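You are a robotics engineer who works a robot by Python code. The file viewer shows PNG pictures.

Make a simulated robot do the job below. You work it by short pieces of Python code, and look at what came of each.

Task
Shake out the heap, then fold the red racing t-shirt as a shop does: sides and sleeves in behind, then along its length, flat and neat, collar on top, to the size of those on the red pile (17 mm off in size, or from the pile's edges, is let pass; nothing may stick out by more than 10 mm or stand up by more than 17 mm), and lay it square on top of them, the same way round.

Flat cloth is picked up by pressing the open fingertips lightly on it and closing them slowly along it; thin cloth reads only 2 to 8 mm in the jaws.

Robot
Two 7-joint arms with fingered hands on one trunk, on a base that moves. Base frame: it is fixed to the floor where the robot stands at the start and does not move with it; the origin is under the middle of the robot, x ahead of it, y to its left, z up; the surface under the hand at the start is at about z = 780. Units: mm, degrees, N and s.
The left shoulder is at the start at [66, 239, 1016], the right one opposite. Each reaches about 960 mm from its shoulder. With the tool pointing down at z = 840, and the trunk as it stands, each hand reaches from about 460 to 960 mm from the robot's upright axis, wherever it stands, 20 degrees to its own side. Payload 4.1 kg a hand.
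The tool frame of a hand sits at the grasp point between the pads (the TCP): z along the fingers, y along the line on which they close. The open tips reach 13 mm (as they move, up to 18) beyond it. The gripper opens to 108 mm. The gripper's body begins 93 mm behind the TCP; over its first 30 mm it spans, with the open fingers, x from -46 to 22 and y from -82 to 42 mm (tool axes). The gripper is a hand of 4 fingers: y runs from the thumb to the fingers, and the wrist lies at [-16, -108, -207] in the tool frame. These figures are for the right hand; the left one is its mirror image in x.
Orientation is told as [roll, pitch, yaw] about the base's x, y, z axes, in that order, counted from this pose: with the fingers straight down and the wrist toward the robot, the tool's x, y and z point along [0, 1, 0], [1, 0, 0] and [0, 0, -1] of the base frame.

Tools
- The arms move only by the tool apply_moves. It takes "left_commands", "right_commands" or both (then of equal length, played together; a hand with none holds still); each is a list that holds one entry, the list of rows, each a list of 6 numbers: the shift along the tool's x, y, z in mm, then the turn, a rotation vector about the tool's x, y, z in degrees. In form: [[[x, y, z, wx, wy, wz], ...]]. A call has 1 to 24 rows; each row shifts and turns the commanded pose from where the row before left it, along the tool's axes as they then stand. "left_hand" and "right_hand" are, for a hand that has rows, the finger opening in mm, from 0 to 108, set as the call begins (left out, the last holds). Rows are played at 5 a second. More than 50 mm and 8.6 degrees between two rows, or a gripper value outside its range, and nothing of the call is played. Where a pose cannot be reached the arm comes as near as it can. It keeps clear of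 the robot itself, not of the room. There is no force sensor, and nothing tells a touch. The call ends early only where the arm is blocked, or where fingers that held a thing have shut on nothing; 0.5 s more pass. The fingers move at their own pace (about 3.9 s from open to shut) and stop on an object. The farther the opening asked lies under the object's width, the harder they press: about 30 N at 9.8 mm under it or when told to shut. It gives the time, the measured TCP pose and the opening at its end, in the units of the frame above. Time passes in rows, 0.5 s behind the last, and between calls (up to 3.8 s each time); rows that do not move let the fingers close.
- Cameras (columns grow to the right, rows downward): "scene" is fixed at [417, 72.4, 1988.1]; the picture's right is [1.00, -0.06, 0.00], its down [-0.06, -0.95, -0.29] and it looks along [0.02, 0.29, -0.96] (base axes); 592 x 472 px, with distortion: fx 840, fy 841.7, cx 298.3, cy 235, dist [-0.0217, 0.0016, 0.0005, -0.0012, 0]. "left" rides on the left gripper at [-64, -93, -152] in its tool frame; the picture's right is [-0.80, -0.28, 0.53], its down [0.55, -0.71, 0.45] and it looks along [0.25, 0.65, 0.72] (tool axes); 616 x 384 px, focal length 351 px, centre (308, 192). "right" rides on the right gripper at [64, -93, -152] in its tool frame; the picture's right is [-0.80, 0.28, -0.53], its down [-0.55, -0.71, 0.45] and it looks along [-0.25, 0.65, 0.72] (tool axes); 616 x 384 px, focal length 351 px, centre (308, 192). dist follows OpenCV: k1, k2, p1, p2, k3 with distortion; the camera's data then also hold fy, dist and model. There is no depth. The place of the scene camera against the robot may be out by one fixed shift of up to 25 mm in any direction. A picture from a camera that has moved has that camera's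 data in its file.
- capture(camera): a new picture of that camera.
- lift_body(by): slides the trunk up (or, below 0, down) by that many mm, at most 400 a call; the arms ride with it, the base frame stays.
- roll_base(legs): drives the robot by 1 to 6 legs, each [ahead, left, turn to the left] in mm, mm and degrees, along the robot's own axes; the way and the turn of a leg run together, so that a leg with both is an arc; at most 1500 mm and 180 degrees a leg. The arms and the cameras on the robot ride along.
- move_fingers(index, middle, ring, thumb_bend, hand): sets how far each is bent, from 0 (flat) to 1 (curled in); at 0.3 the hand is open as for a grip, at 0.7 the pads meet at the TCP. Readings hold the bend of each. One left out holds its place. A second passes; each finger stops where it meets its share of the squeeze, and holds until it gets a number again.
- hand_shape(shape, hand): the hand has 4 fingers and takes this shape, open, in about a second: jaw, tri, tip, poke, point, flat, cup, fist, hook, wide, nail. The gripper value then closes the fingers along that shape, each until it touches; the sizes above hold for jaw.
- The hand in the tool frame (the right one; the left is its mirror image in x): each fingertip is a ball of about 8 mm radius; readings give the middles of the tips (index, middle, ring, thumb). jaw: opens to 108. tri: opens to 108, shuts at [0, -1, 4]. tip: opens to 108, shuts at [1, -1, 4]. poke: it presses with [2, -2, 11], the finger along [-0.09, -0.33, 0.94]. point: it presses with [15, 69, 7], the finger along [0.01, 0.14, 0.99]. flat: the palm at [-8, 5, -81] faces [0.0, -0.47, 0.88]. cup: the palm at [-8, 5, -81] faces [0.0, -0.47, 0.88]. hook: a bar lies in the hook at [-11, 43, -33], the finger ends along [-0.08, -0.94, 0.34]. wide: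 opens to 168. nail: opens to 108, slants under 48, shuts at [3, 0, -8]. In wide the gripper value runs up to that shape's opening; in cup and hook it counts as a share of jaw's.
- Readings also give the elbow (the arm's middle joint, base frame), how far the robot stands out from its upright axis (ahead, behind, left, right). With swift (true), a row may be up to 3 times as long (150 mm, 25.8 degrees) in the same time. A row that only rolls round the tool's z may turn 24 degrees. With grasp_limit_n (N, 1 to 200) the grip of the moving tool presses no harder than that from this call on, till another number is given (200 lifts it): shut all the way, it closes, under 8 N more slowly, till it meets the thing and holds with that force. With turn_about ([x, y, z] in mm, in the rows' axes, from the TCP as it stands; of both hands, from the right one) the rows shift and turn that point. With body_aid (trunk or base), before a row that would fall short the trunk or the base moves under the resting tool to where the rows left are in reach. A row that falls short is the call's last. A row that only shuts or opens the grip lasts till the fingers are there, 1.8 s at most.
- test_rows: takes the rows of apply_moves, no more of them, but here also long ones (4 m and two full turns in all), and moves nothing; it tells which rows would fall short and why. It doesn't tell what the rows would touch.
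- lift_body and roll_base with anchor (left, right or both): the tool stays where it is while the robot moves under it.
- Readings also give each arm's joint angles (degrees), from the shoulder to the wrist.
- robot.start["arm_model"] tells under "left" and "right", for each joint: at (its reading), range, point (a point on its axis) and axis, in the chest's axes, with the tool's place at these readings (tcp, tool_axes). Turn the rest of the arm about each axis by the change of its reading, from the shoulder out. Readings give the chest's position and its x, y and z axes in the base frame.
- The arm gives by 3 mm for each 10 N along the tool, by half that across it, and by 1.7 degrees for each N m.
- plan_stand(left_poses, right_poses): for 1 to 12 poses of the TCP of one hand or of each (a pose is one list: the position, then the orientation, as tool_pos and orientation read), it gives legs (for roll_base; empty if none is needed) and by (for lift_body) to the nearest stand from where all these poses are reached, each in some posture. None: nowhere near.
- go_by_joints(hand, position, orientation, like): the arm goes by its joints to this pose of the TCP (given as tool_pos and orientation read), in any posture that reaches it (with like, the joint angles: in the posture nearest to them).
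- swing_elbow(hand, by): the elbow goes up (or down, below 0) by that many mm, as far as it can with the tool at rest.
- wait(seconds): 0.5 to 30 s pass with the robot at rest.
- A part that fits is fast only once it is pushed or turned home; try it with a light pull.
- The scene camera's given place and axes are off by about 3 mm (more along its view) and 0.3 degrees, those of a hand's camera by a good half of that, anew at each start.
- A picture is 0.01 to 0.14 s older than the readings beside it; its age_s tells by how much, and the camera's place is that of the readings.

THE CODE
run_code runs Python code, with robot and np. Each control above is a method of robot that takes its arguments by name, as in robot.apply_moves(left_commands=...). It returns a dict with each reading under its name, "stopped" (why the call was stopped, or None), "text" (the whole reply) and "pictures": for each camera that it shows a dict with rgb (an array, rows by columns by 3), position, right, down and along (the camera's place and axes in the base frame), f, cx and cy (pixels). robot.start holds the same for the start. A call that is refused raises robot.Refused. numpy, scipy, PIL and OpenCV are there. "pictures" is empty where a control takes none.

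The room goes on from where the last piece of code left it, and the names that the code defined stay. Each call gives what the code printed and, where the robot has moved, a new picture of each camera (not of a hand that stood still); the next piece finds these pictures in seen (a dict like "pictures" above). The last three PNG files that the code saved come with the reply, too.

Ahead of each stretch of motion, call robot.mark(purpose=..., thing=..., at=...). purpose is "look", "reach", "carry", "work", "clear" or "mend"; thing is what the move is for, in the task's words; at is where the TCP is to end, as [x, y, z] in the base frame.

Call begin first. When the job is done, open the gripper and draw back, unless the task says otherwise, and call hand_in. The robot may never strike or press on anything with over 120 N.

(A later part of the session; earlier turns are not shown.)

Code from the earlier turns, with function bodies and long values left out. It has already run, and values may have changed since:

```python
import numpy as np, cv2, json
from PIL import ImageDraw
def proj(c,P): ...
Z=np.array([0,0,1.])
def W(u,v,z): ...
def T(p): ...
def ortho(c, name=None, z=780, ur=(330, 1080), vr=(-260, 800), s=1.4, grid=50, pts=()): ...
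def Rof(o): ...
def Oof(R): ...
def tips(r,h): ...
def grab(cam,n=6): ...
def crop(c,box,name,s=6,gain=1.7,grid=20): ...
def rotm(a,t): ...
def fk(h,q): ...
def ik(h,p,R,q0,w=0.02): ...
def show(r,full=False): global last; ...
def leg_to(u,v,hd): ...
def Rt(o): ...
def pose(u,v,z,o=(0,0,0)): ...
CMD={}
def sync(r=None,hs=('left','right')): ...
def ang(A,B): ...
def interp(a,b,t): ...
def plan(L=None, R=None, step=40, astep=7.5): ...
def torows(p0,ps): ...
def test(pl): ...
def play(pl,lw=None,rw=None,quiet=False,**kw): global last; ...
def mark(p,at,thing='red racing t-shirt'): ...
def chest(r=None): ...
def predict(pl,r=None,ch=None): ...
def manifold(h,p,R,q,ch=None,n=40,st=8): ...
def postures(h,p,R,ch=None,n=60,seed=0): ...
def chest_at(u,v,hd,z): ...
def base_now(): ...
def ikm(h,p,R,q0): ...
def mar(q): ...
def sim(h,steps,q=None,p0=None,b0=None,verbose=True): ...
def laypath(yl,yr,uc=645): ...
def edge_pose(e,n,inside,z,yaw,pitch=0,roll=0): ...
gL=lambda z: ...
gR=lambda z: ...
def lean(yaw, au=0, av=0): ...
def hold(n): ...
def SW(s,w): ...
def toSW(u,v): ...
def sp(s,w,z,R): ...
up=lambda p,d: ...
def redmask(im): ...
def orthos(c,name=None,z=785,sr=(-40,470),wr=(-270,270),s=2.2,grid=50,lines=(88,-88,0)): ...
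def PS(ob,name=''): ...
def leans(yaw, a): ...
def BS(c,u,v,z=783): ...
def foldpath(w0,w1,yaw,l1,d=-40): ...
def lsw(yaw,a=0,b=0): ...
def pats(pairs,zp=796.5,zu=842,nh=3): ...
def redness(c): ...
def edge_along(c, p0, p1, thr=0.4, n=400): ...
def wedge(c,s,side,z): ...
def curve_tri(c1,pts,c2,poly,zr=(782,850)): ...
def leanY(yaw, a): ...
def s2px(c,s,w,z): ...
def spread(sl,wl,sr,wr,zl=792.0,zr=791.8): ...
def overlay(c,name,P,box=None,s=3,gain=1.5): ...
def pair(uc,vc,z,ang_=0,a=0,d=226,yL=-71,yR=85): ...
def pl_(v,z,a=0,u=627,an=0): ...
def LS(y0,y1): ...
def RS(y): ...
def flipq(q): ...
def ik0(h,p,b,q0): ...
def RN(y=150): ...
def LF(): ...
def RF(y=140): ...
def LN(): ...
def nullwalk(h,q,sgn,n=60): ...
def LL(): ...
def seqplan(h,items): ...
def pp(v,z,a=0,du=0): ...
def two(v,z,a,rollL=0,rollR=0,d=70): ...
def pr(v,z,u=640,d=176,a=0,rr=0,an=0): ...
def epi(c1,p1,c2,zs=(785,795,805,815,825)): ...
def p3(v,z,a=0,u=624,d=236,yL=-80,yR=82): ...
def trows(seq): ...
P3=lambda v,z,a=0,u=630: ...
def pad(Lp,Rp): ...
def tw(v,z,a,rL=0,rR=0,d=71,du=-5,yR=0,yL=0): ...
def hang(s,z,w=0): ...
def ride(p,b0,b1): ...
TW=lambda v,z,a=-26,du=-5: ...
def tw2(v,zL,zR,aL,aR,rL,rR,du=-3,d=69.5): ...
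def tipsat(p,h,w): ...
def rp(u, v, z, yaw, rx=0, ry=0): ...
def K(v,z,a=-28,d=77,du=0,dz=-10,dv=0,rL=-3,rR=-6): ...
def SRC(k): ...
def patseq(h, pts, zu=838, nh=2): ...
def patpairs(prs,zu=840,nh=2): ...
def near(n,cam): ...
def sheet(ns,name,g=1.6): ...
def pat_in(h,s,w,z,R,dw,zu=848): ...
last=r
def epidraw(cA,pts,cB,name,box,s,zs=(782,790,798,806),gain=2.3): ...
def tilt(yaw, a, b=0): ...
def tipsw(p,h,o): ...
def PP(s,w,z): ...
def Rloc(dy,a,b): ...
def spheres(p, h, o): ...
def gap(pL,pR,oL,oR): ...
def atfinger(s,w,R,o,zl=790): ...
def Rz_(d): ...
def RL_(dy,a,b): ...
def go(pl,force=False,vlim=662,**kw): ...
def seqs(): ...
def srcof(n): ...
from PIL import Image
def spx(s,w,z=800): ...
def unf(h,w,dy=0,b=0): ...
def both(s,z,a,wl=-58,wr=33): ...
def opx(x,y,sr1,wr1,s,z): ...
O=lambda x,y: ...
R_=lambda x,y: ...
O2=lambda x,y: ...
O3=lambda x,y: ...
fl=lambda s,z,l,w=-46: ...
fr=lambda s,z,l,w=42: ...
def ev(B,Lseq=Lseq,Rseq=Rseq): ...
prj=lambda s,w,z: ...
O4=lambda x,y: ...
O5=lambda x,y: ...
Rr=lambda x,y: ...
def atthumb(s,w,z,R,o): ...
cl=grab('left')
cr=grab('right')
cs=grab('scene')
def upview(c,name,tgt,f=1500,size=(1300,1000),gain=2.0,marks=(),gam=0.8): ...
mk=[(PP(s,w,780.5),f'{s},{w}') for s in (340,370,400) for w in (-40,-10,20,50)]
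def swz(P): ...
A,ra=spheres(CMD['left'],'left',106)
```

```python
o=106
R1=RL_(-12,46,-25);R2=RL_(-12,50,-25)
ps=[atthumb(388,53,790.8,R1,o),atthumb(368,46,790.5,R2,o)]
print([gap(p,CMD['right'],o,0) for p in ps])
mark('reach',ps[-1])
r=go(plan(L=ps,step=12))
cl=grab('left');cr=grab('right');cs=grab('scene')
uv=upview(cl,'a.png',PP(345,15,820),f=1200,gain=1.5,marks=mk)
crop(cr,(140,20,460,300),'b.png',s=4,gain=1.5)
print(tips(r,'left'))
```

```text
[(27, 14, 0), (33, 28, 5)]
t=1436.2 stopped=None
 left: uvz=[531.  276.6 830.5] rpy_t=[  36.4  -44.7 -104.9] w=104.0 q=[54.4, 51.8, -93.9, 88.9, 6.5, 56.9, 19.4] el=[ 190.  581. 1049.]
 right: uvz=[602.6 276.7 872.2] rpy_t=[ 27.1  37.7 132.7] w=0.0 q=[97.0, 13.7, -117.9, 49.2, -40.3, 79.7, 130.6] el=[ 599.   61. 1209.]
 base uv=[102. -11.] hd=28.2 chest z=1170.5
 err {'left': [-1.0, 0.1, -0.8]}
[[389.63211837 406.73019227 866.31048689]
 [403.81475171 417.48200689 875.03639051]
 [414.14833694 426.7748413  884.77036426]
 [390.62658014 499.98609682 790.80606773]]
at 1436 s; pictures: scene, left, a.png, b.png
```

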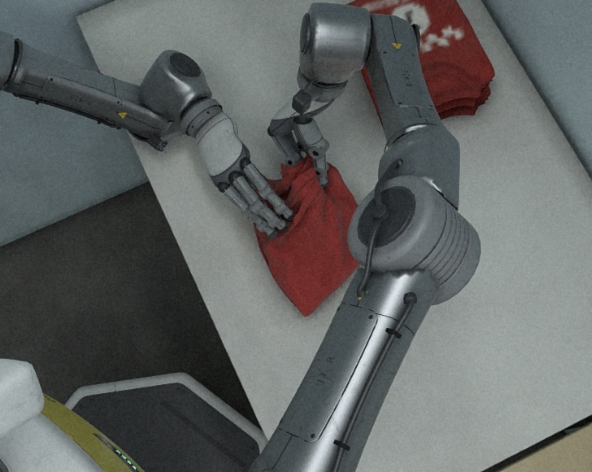

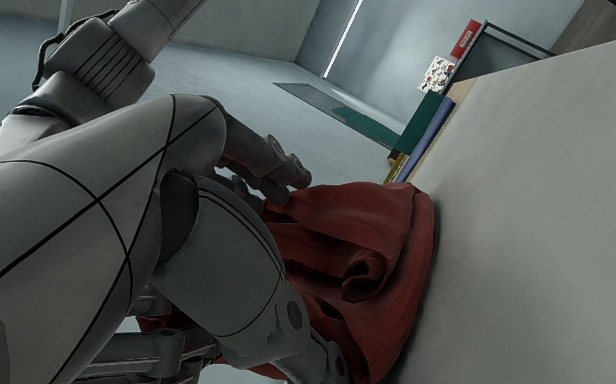

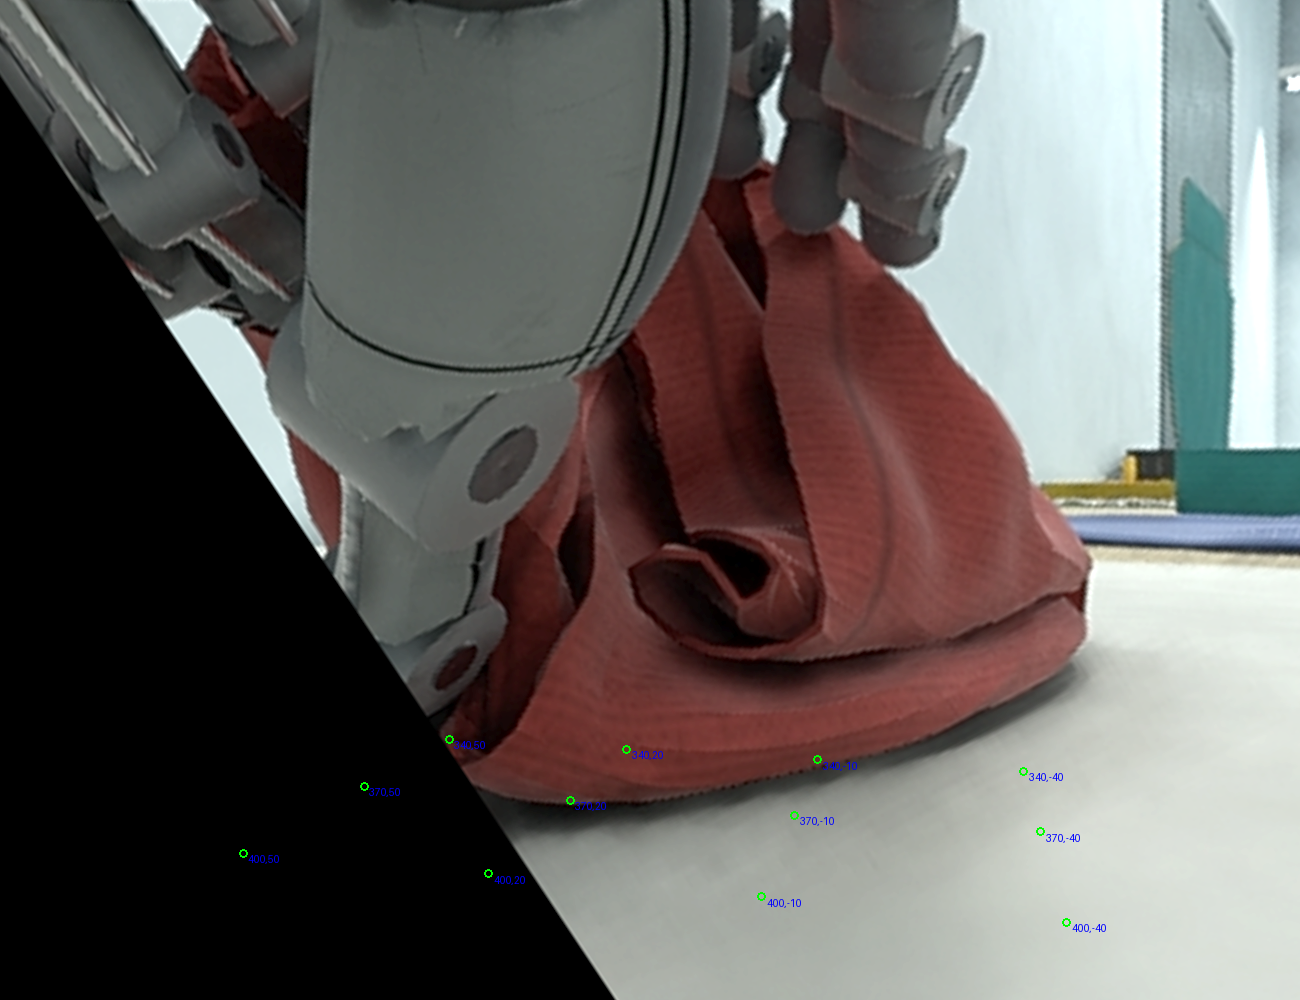

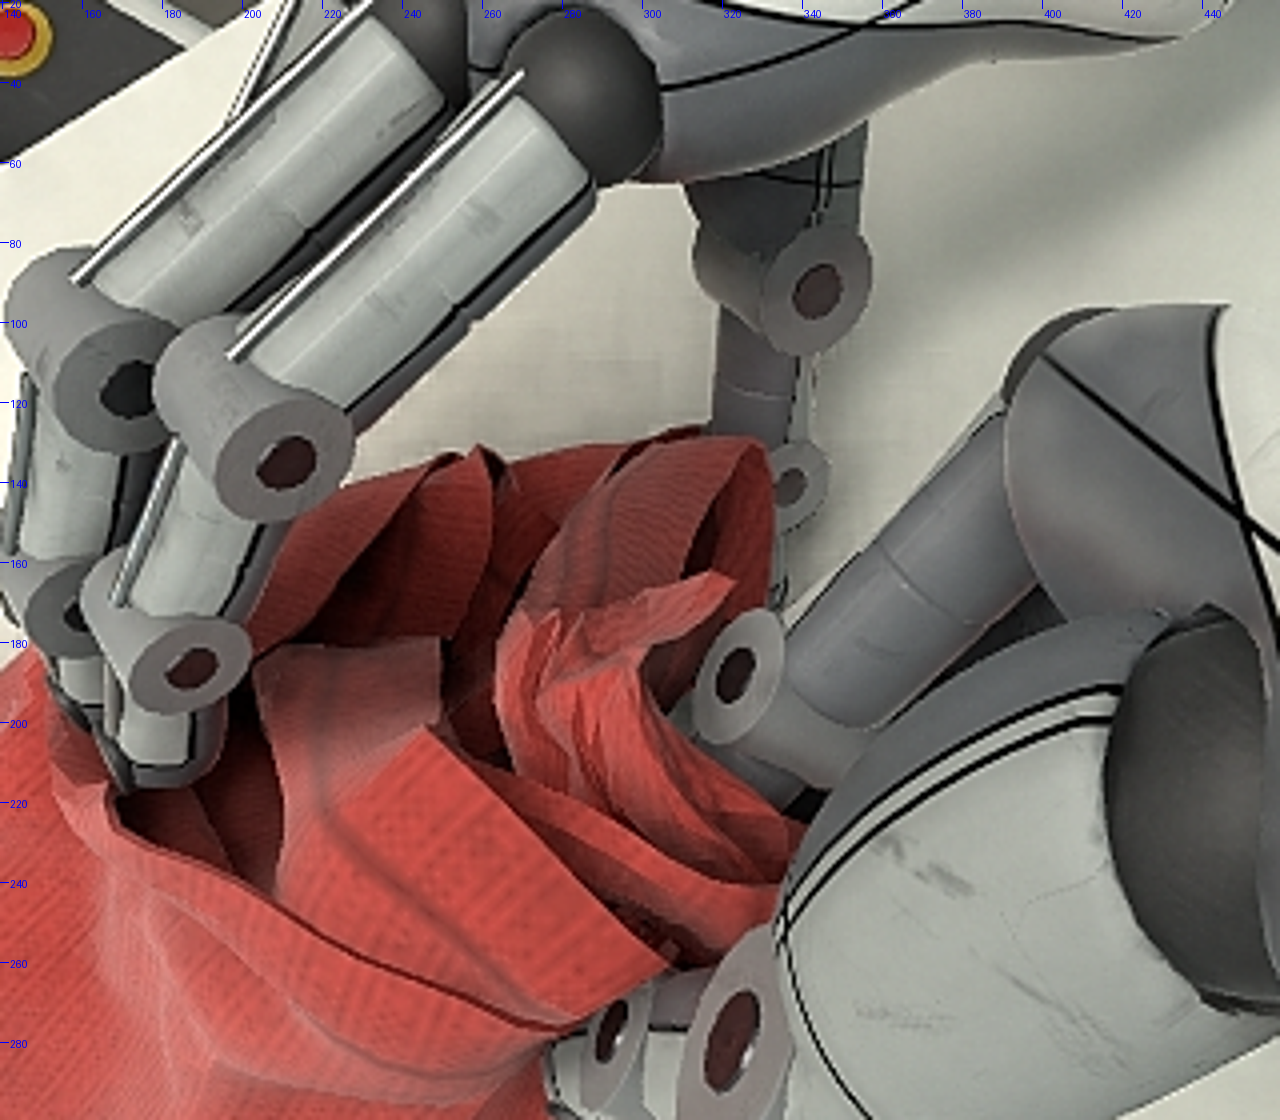

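```python
print(orthos(cs,'c.png',z=830,sr=(150,450),wr=(-120,160),s=4))
crop(cl,(260,170,450,384),'a.png',s=5,gain=2.3,grid=10)
crop(cr,(60,60,400,384),'b.png',s=3.5,gain=1.3)
print([swz(x) for x in tips(r,'left')])
```

```text
{190: (-64, 41), 220: (-66, 52), 250: (-61, 105), 280: (-51, 115), 310: (-38, 125), 340: (16, 107), 370: (18, 77)}
[[301.0, -20.0, 866], [300.0, -2.0, 875], [299.0, 12.0, 885], [369.0, 45.0, 791]]
at 1436 s; pictures: c.png, a.png, b.png
```

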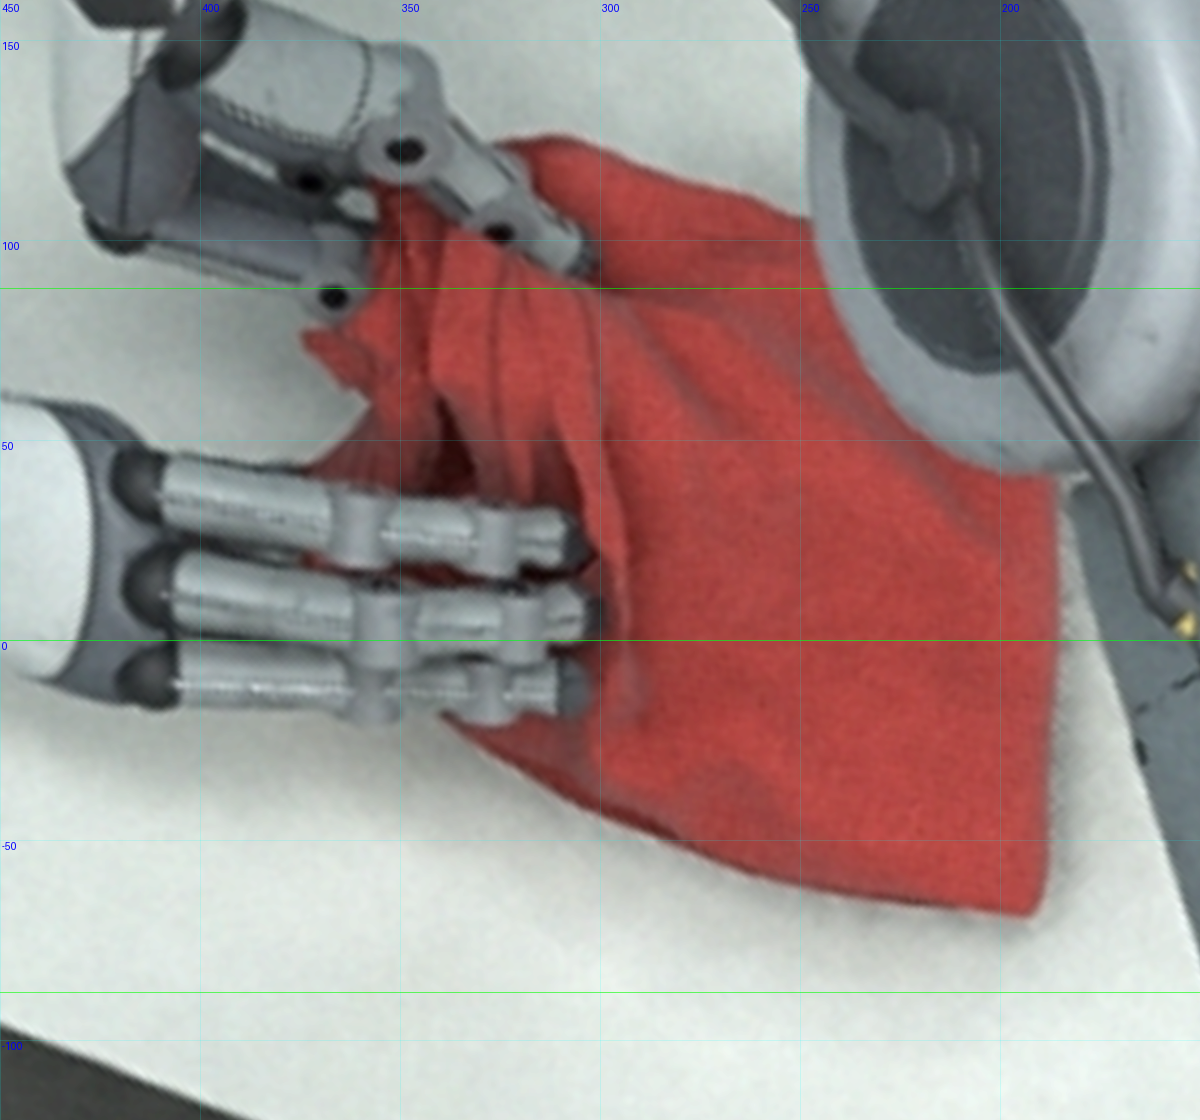

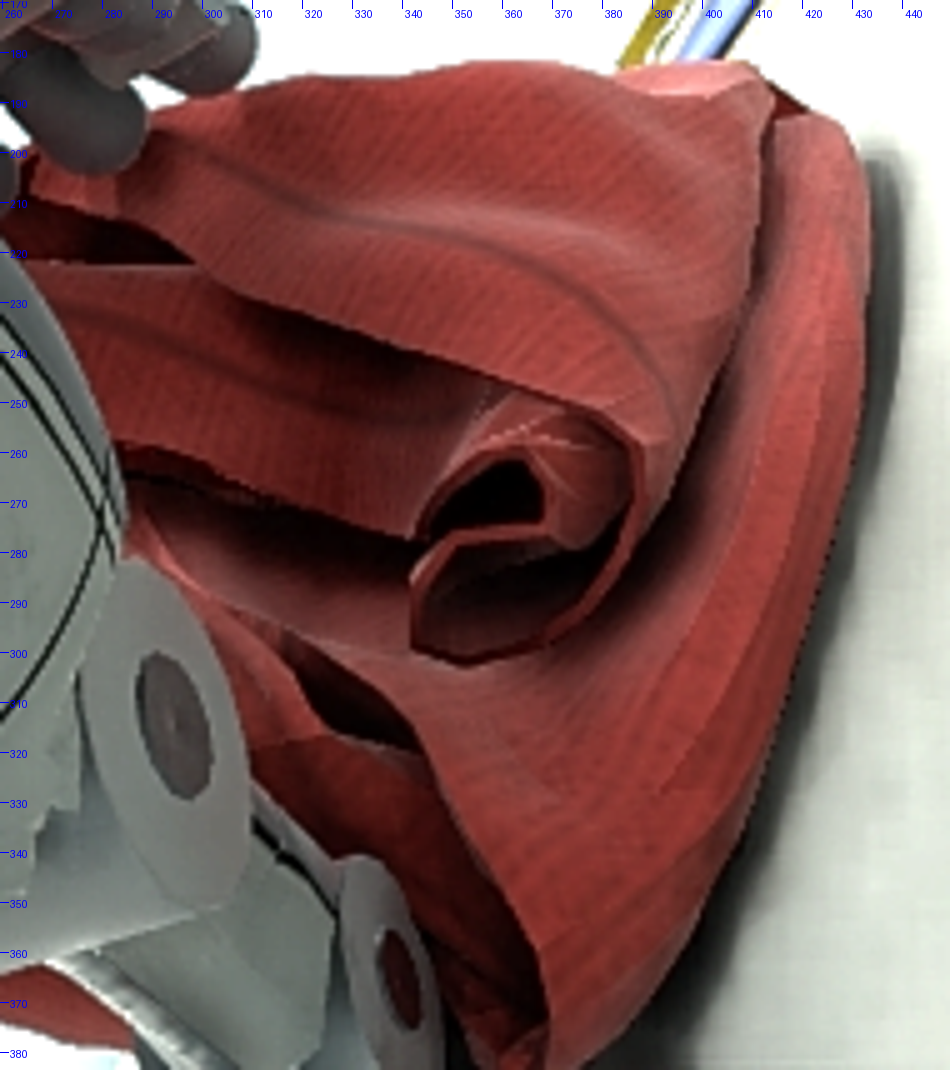

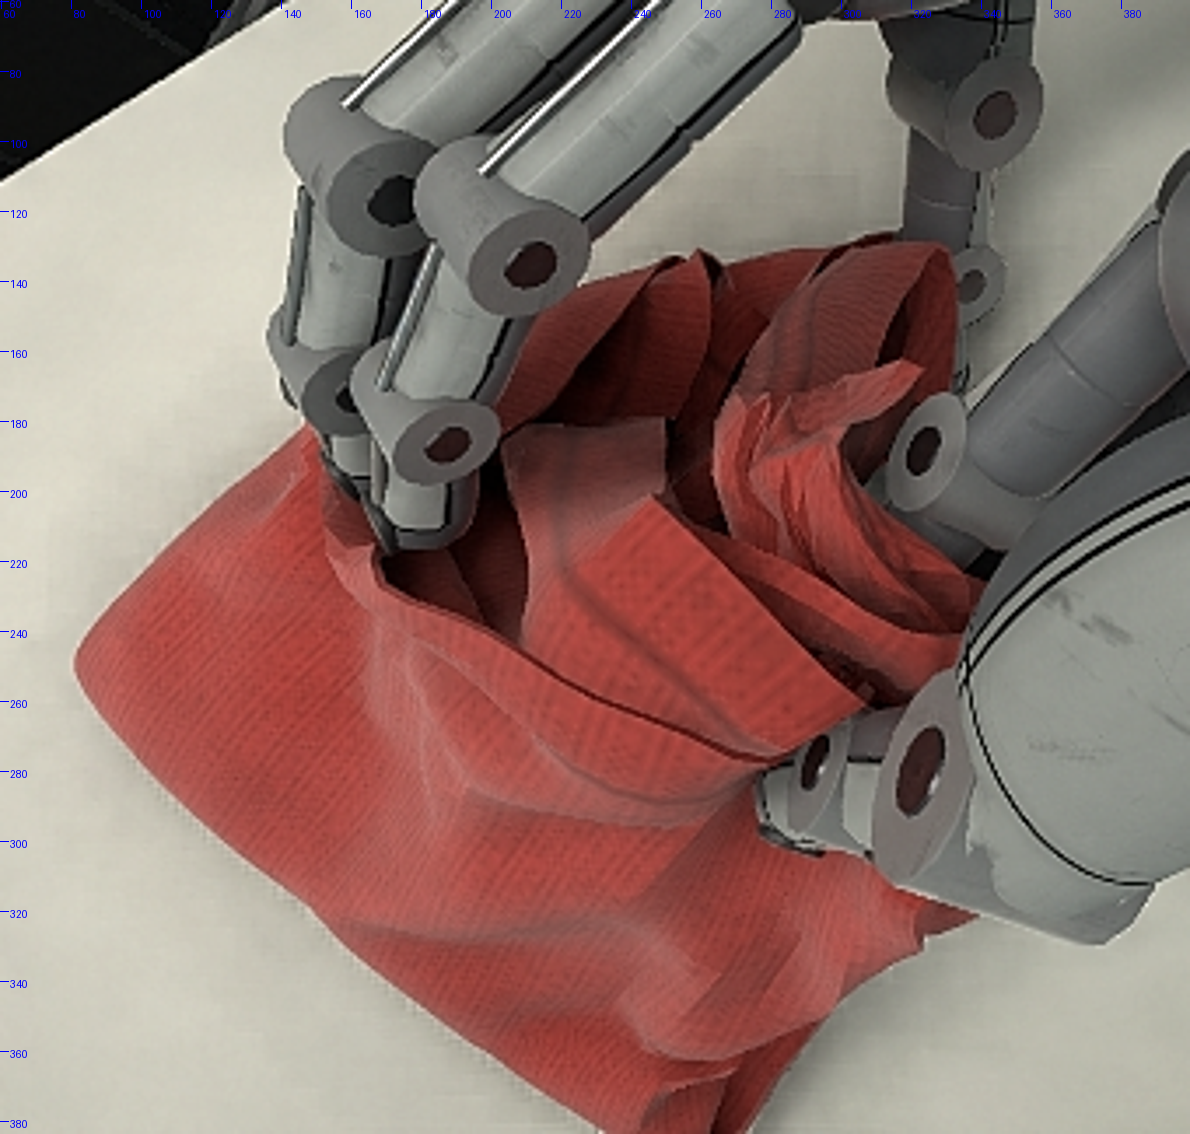

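```python
R3=RL_(-12,56,-22)
pl_=[atthumb(368,30,790.8,RL_(-12,54,-24),o),atthumb(364,12,791,R3,o)]
pr_=[sp(311,80,866,Rloc(4,41,21)),sp(311,80,859,Rloc(4,41,21))]
print([gap(a,b,o,0) for a,b in zip(pl_,pr_)],[tipsw(p,'left',o) for p in pl_])
mark('reach',pl_[-1])
r=go(plan(L=pl_,R=pr_,step=9))
def look3(tgt=(340,0,820),f=1100):
    global cl,cr,cs,uv
    cl=grab('left');cr=grab('right');cs=grab('scene')
    uv=upview(cl,'a.png',PP(*tgt),f=f,gain=1.6,marks=mk,size=(1200,900))
    crop(cr,(40,20,400,384),'b.png',s=3.2,gain=1.3)
    print(orthos(cs,'c.png',z=820,sr=(150,450),wr=(-120,160),s=3.6))
    print([swz(x) for x in tips(last,'left')])
look3()
```

```text
[(46, 28, 5), (56, 26, 4)] [[[307.0, -34.0, 873.6], [304.0, -17.0, 882.0], [305.0, -1.0, 891.4], [368.0, 30.0, 790.8]], [[306.0, -50.0, 877.7], [302.0, -33.0, 885.6], [303.0, -16.0, 894.3], [364.0, 12.0, 791.0]]]
t=1437.8 stopped=None
 left: uvz=[501.6 265.4 835.2] rpy_t=[  36.4  -51.  -107.3] w=104.0 q=[51.8, 52.3, -93.6, 90.6, 7.4, 61.4, 19.6] el=[ 177.  581. 1039.]
 right: uvz=[602.4 276.9 858.5] rpy_t=[ 27.1  37.7 132.7] w=0.0 q=[95.8, 12.9, -118.2, 48.1, -40.6, 79.1, 130.2] el=[ 597.   63. 1199.]
 base uv=[102. -11.] hd=28.2 chest z=1170.5
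 err {'left': [-0.6, 0.6, -1.1], 'right': [-0.5, 0.5, -0.5]}
{190: (-65, 40), 220: (-64, 47), 250: (-62, 102), 280: (-55, 113), 310: (-46, 124), 340: (10, 106), 370: (15, 74)}
[[306.0, -50.0, 876], [305.0, -32.0, 884], [304.0, -17.0, 893], [364.0, 12.0, 791]]
at 1438 s; pictures: scene, right, left, a.png, b.png, c.png
```

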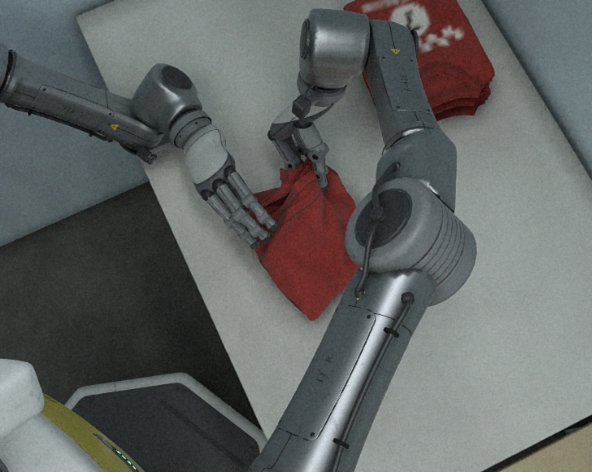

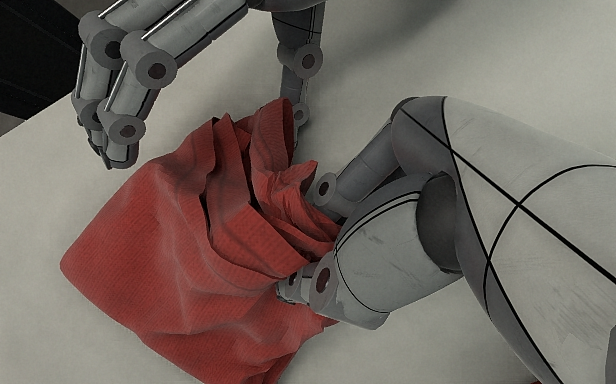

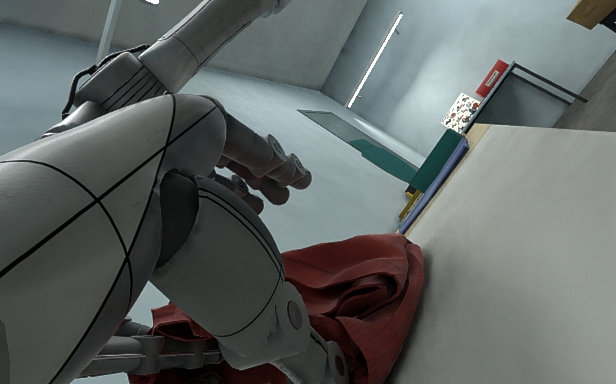

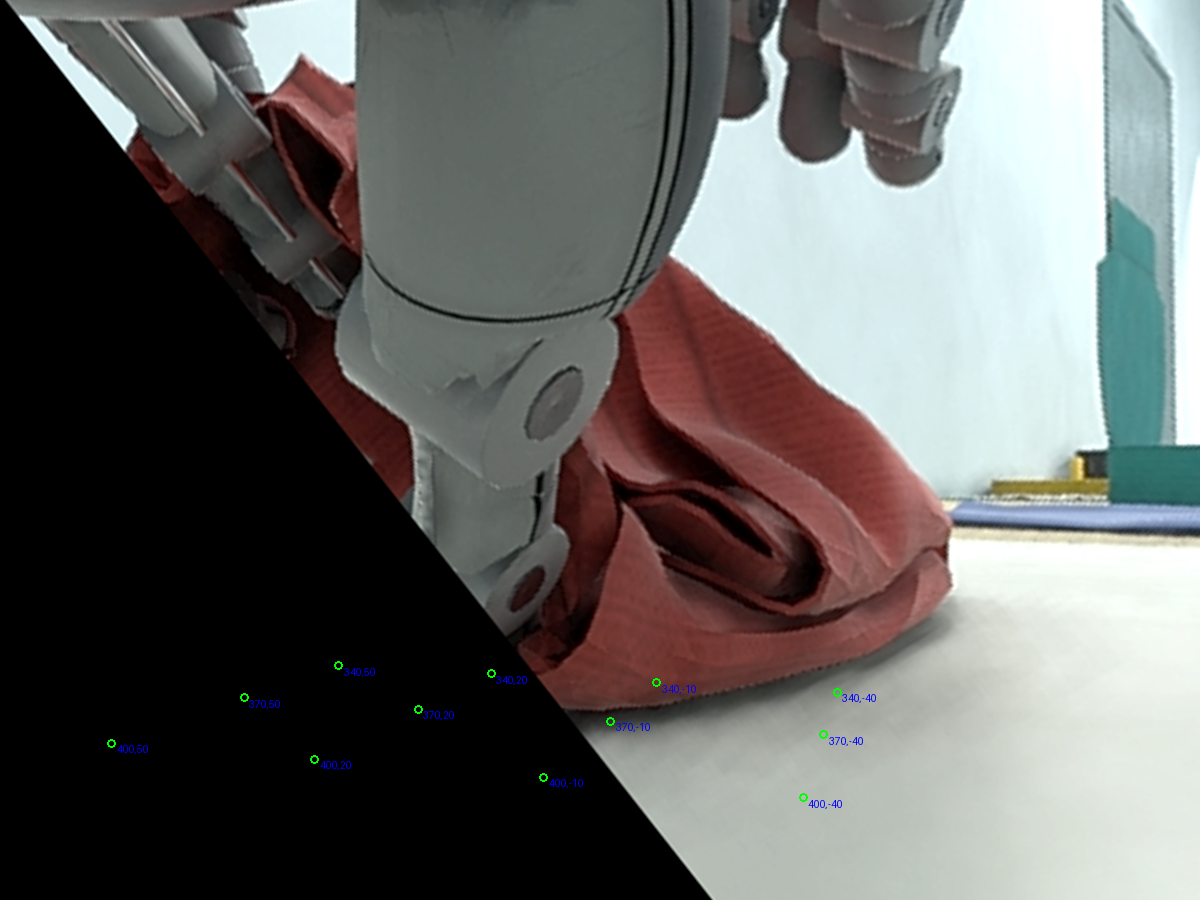

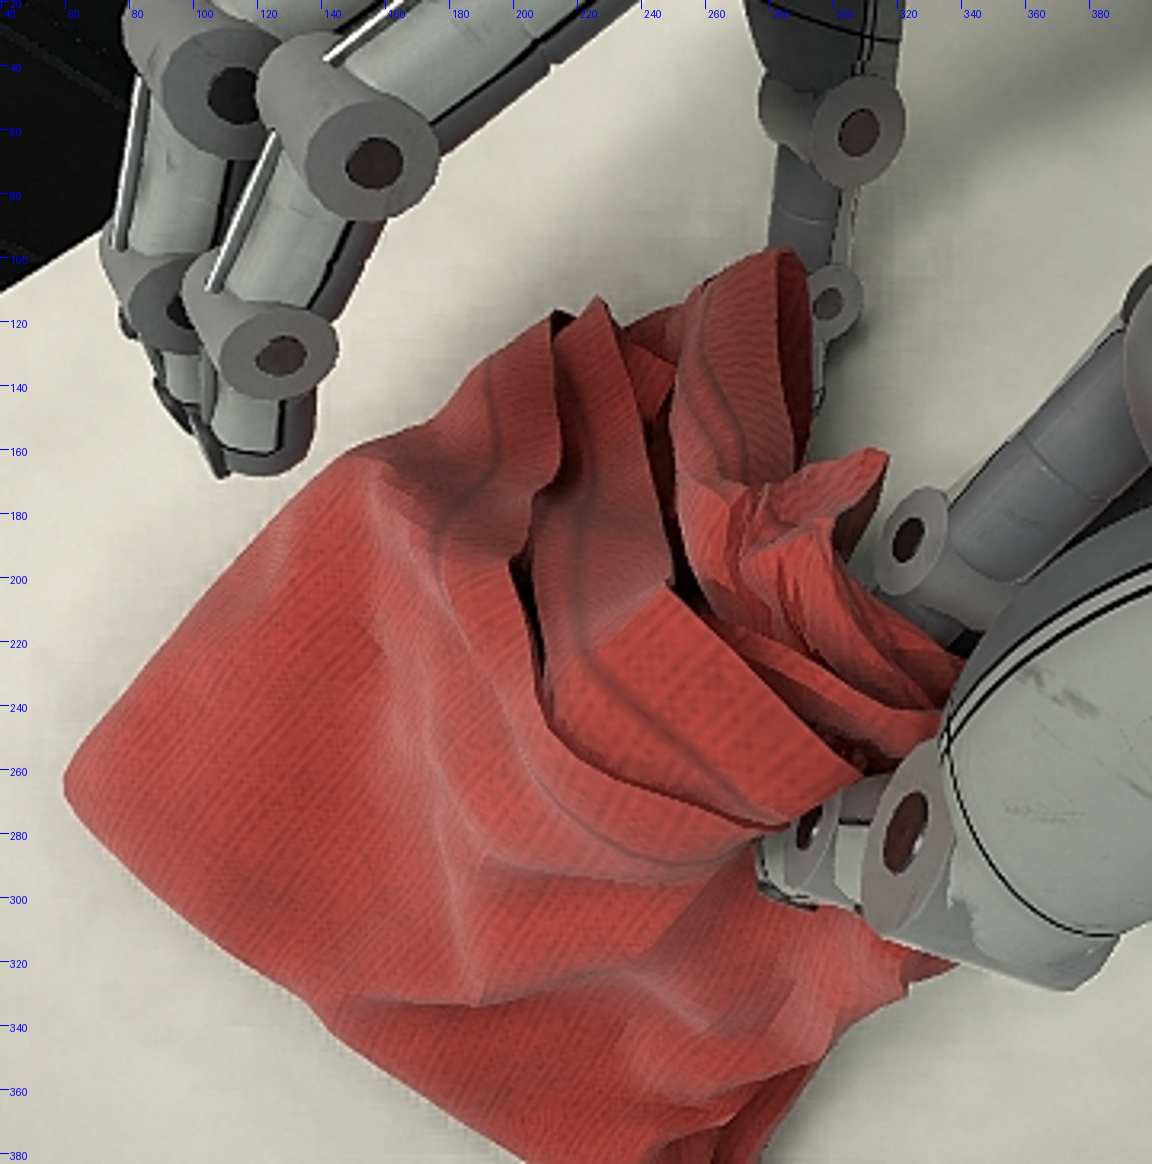

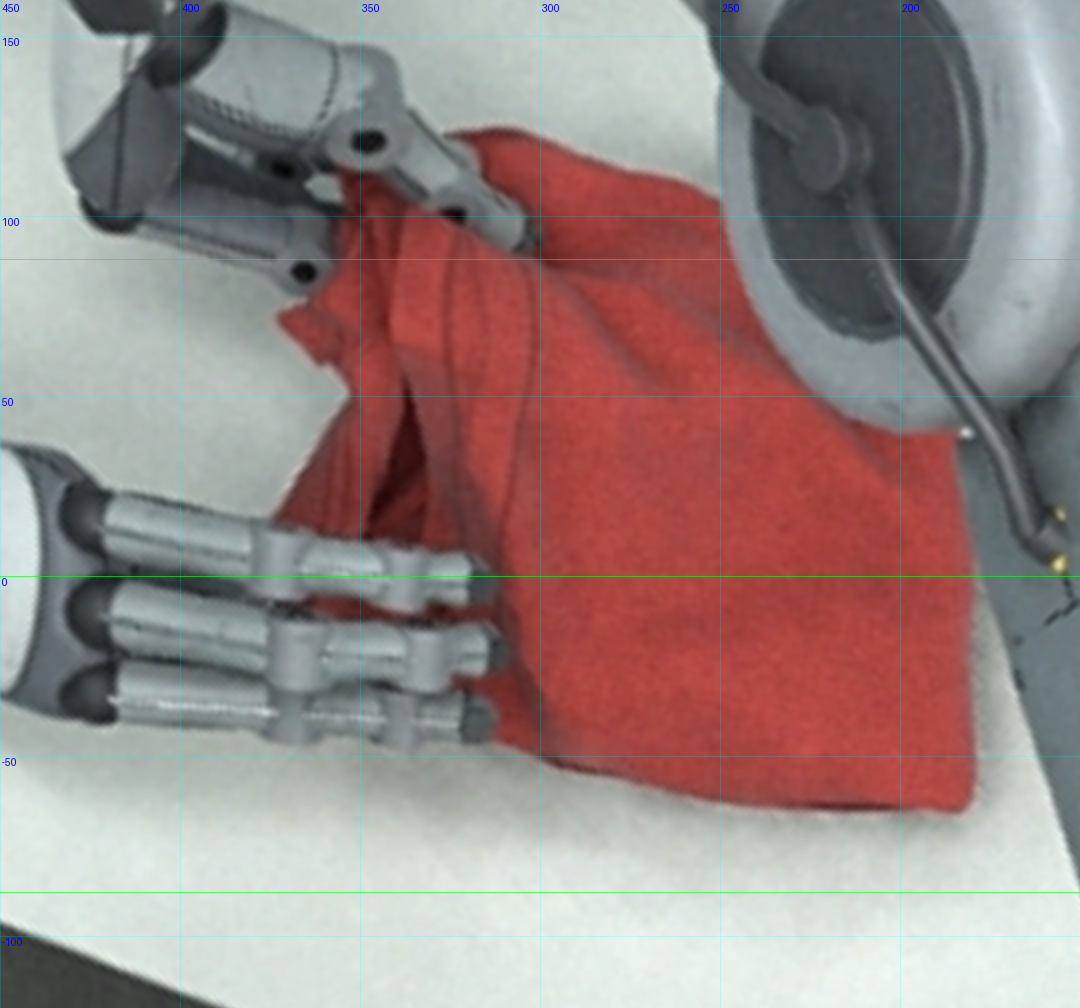

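```python
def clear(p,h,o):
    A,ra=spheres(p,h,o);z=A[:,2]-ra-780.5
    return {i:round(float(z[i])) for i in (22,23,24,25,26,31,32,33)}
print(clear(CMD['left'],'left',106))
for o_,dy,a,b in [(80,-12,58,-15),(70,-10,58,-12),(60,-10,56,-12),(70,-6,58,-10)]:
    R=RL_(dy,a,b);print(o_,dy,a,b)
    ps=[atthumb(350,-5,791,R,o_),atthumb(322,-22,791,R,o_)]
    sim('left',[(p,None) for p in ps]);print([gap(p,CMD['right'],o_,0) for p in ps],tipsw(ps[1],'left',o_),clear(ps[1],'left',o_))
    A,ra=spheres(ps[1],'left',o_);print([swz(a) for a in A[21:25]])
epidraw(cr,[(283,98),(226,113),(213,117),(253,113)],cl,'a.png',(270,220,440,384),6,zs=(790,800,810,820,830,840))
```

```text
{22: 5, 23: 13, 24: 22, 25: 38, 26: 54, 31: 51, 32: 27, 33: 12}
80 -12 58 -15
  l [499. 256. 830.] q [ 52.  50. -95.  88.  10.  64.  24.] el [ 188.  572. 1031.] vmax 572 marg 51 err 0.0
  l [494. 224. 830.] q [ 51.  49. -95.  92.  10.  59.  23.] el [ 188.  568. 1023.] vmax 568 marg 52 err 0.0
[(50, 28, 4), (50, 26, 3)] [[277.0, -64.0, 864.8], [274.0, -46.0, 870.3], [275.0, -29.0, 877.0], [322.0, -22.0, 791.0]] {22: 3, 23: 9, 24: 15, 25: 29, 26: 43, 31: 40, 32: 13, 33: 8}
[[323.0, -26.0, 788], [345.0, -24.0, 796], [366.0, -22.0, 805], [389.0, -20.0, 813]]
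70 -10 58 -12
  l [503. 259. 827.] q [ 51.  50. -95.  88.  12.  62.  26.] el [ 185.  572. 1030.] vmax 572 marg 52 err 0.0
  l [498. 227. 827.] q [ 50.  49. -95.  92.  12.  57.  25.] el [ 185.  568. 1022.] vmax 568 marg 52 err 0.0
[(45, 28, 4), (51, 28, 4)] [[280.0, -55.0, 858.5], [277.0, -37.0, 863.0], [278.0, -19.0, 868.7], [322.0, -22.0, 791.0]] {22: 3, 23: 8, 24: 13, 25: 26, 26: 39, 31: 37, 32: 10, 33: 9}
[[322.0, -25.0, 789], [345.0, -23.0, 796], [367.0, -21.0, 804], [390.0, -19.0, 811]]
60 -10 56 -12
  l [505. 261. 823.] q [ 52.  50. -96.  88.  11.  61.  26.] el [ 185.  574. 1033.] vmax 574 marg 51 err 0.0
  l [499. 229. 823.] q [ 51.  50. -95.  93.  11.  55.  25.] el [ 185.  570. 1026.] vmax 570 marg 51 err 0.0
[(44, 28, 4), (50, 28, 4)] [[283.0, -52.0, 849.2], [280.0, -33.0, 853.6], [282.0, -16.0, 859.5], [322.0, -22.0, 791.0]] {22: 3, 23: 8, 24: 12, 25: 25, 26: 39, 31: 38, 32: 14, 33: 11}
[[323.0, -25.0, 789], [346.0, -22.0, 796], [369.0, -20.0, 803], [392.0, -18.0, 811]]
70 -6 58 -10
  l [506. 259. 827.] q [ 50.  51. -94.  91.  14.  58.  26.] el [ 173.  575. 1027.] vmax 575 marg 53 err 0.0
  l [500. 226. 827.] q [ 48.  50. -93.  95.  14.  52.  24.] el [ 172.  571. 1018.] vmax 571 marg 49 err 0.0
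[(47, 14, 0), (53, 28, 4)] [[277.0, -50.0, 859.4], [276.0, -31.0, 863.2], [278.0, -14.0, 868.4], [322.0, -22.0, 791.0]] {22: 3, 23: 8, 24: 13, 25: 26, 26: 39, 31: 37, 32: 10, 33: 12}
[[322.0, -26.0, 789], [345.0, -25.0, 796], [367.0, -24.0, 804], [390.0, -24.0, 812]]
(283, 98) [388.  -8.]
(226, 113) [353. -35.]
(213, 117) [345. -41.]
(253, 113) [365. -19.]
at 1438 s; pictures: a.png
```

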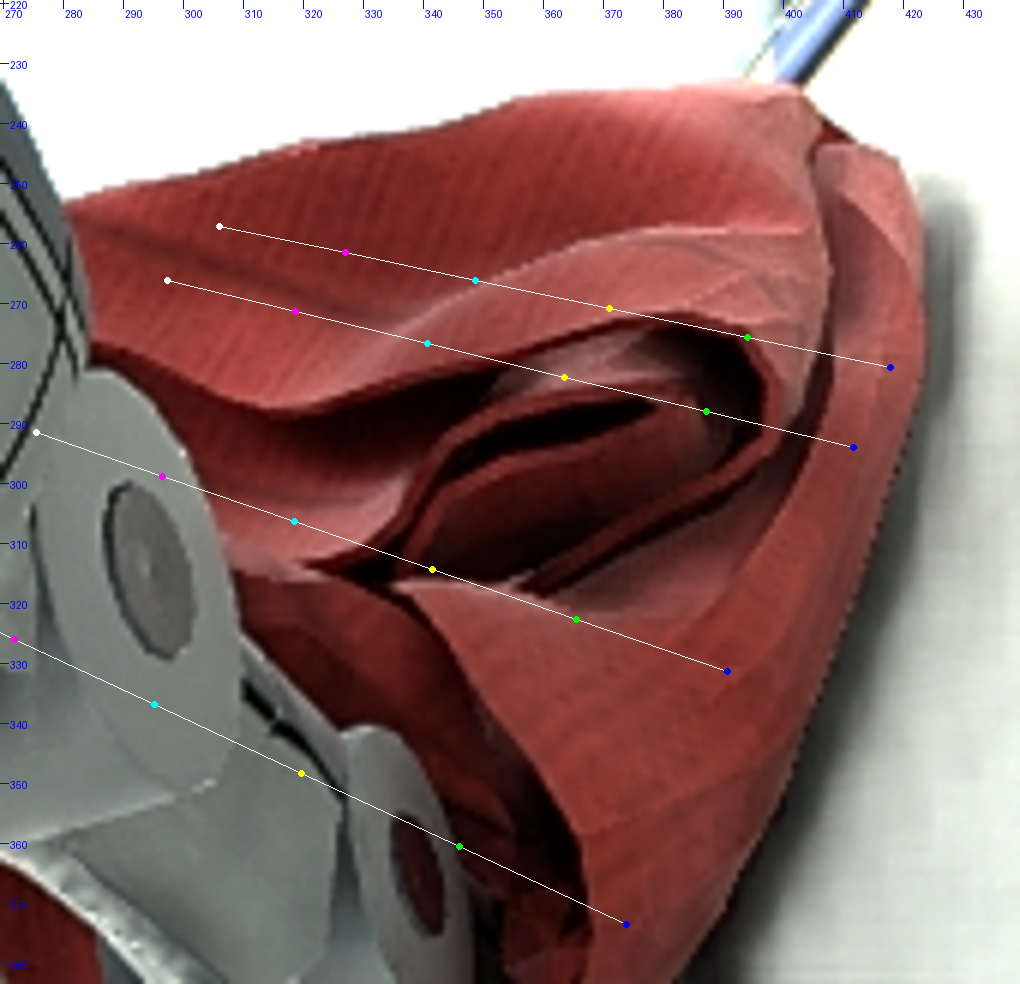

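```python
o=70;R4=RL_(-10,58,-12)
p1=atthumb(346,-3,791,R4,o)
pl={'left':[interp(CMD['left'],p1,(j+1)/8) for j in range(8)]}
mark('reach',p1)
r=go(pl,lw=o)
look3()
```

```text
t=1440.2 stopped=None
 left: uvz=[508.9 261.7 830.3] rpy_t=[ 23.7 -55.8 -95.3] w=70.6 q=[52.6, 50.5, -95.7, 89.1, 12.3, 60.9, 25.1] el=[ 189.  576. 1034.]
 right: uvz=[600.7 276.8 859.1] rpy_t=[ 27.   37.8 132.6] w=0.0 q=[95.6, 12.7, -118.3, 47.6, -40.5, 79.3, 130.0] el=[ 597.   64. 1197.]
 base uv=[102. -10.] hd=28.3 chest z=1169.9
 err {'left': [2.1, 5.8, 3.3]}
{190: (-62, 35), 220: (-64, 41), 250: (-62, 88), 280: (-56, 112), 310: (-49, 122), 340: (-43, 104), 370: (65, 71)}
[[307.0, -31.0, 861], [306.0, -14.0, 866], [307.0, 3.0, 873], [349.0, 1.0, 795]]
at 1440 s; pictures: scene, left, a.png, b.png, c.png
```

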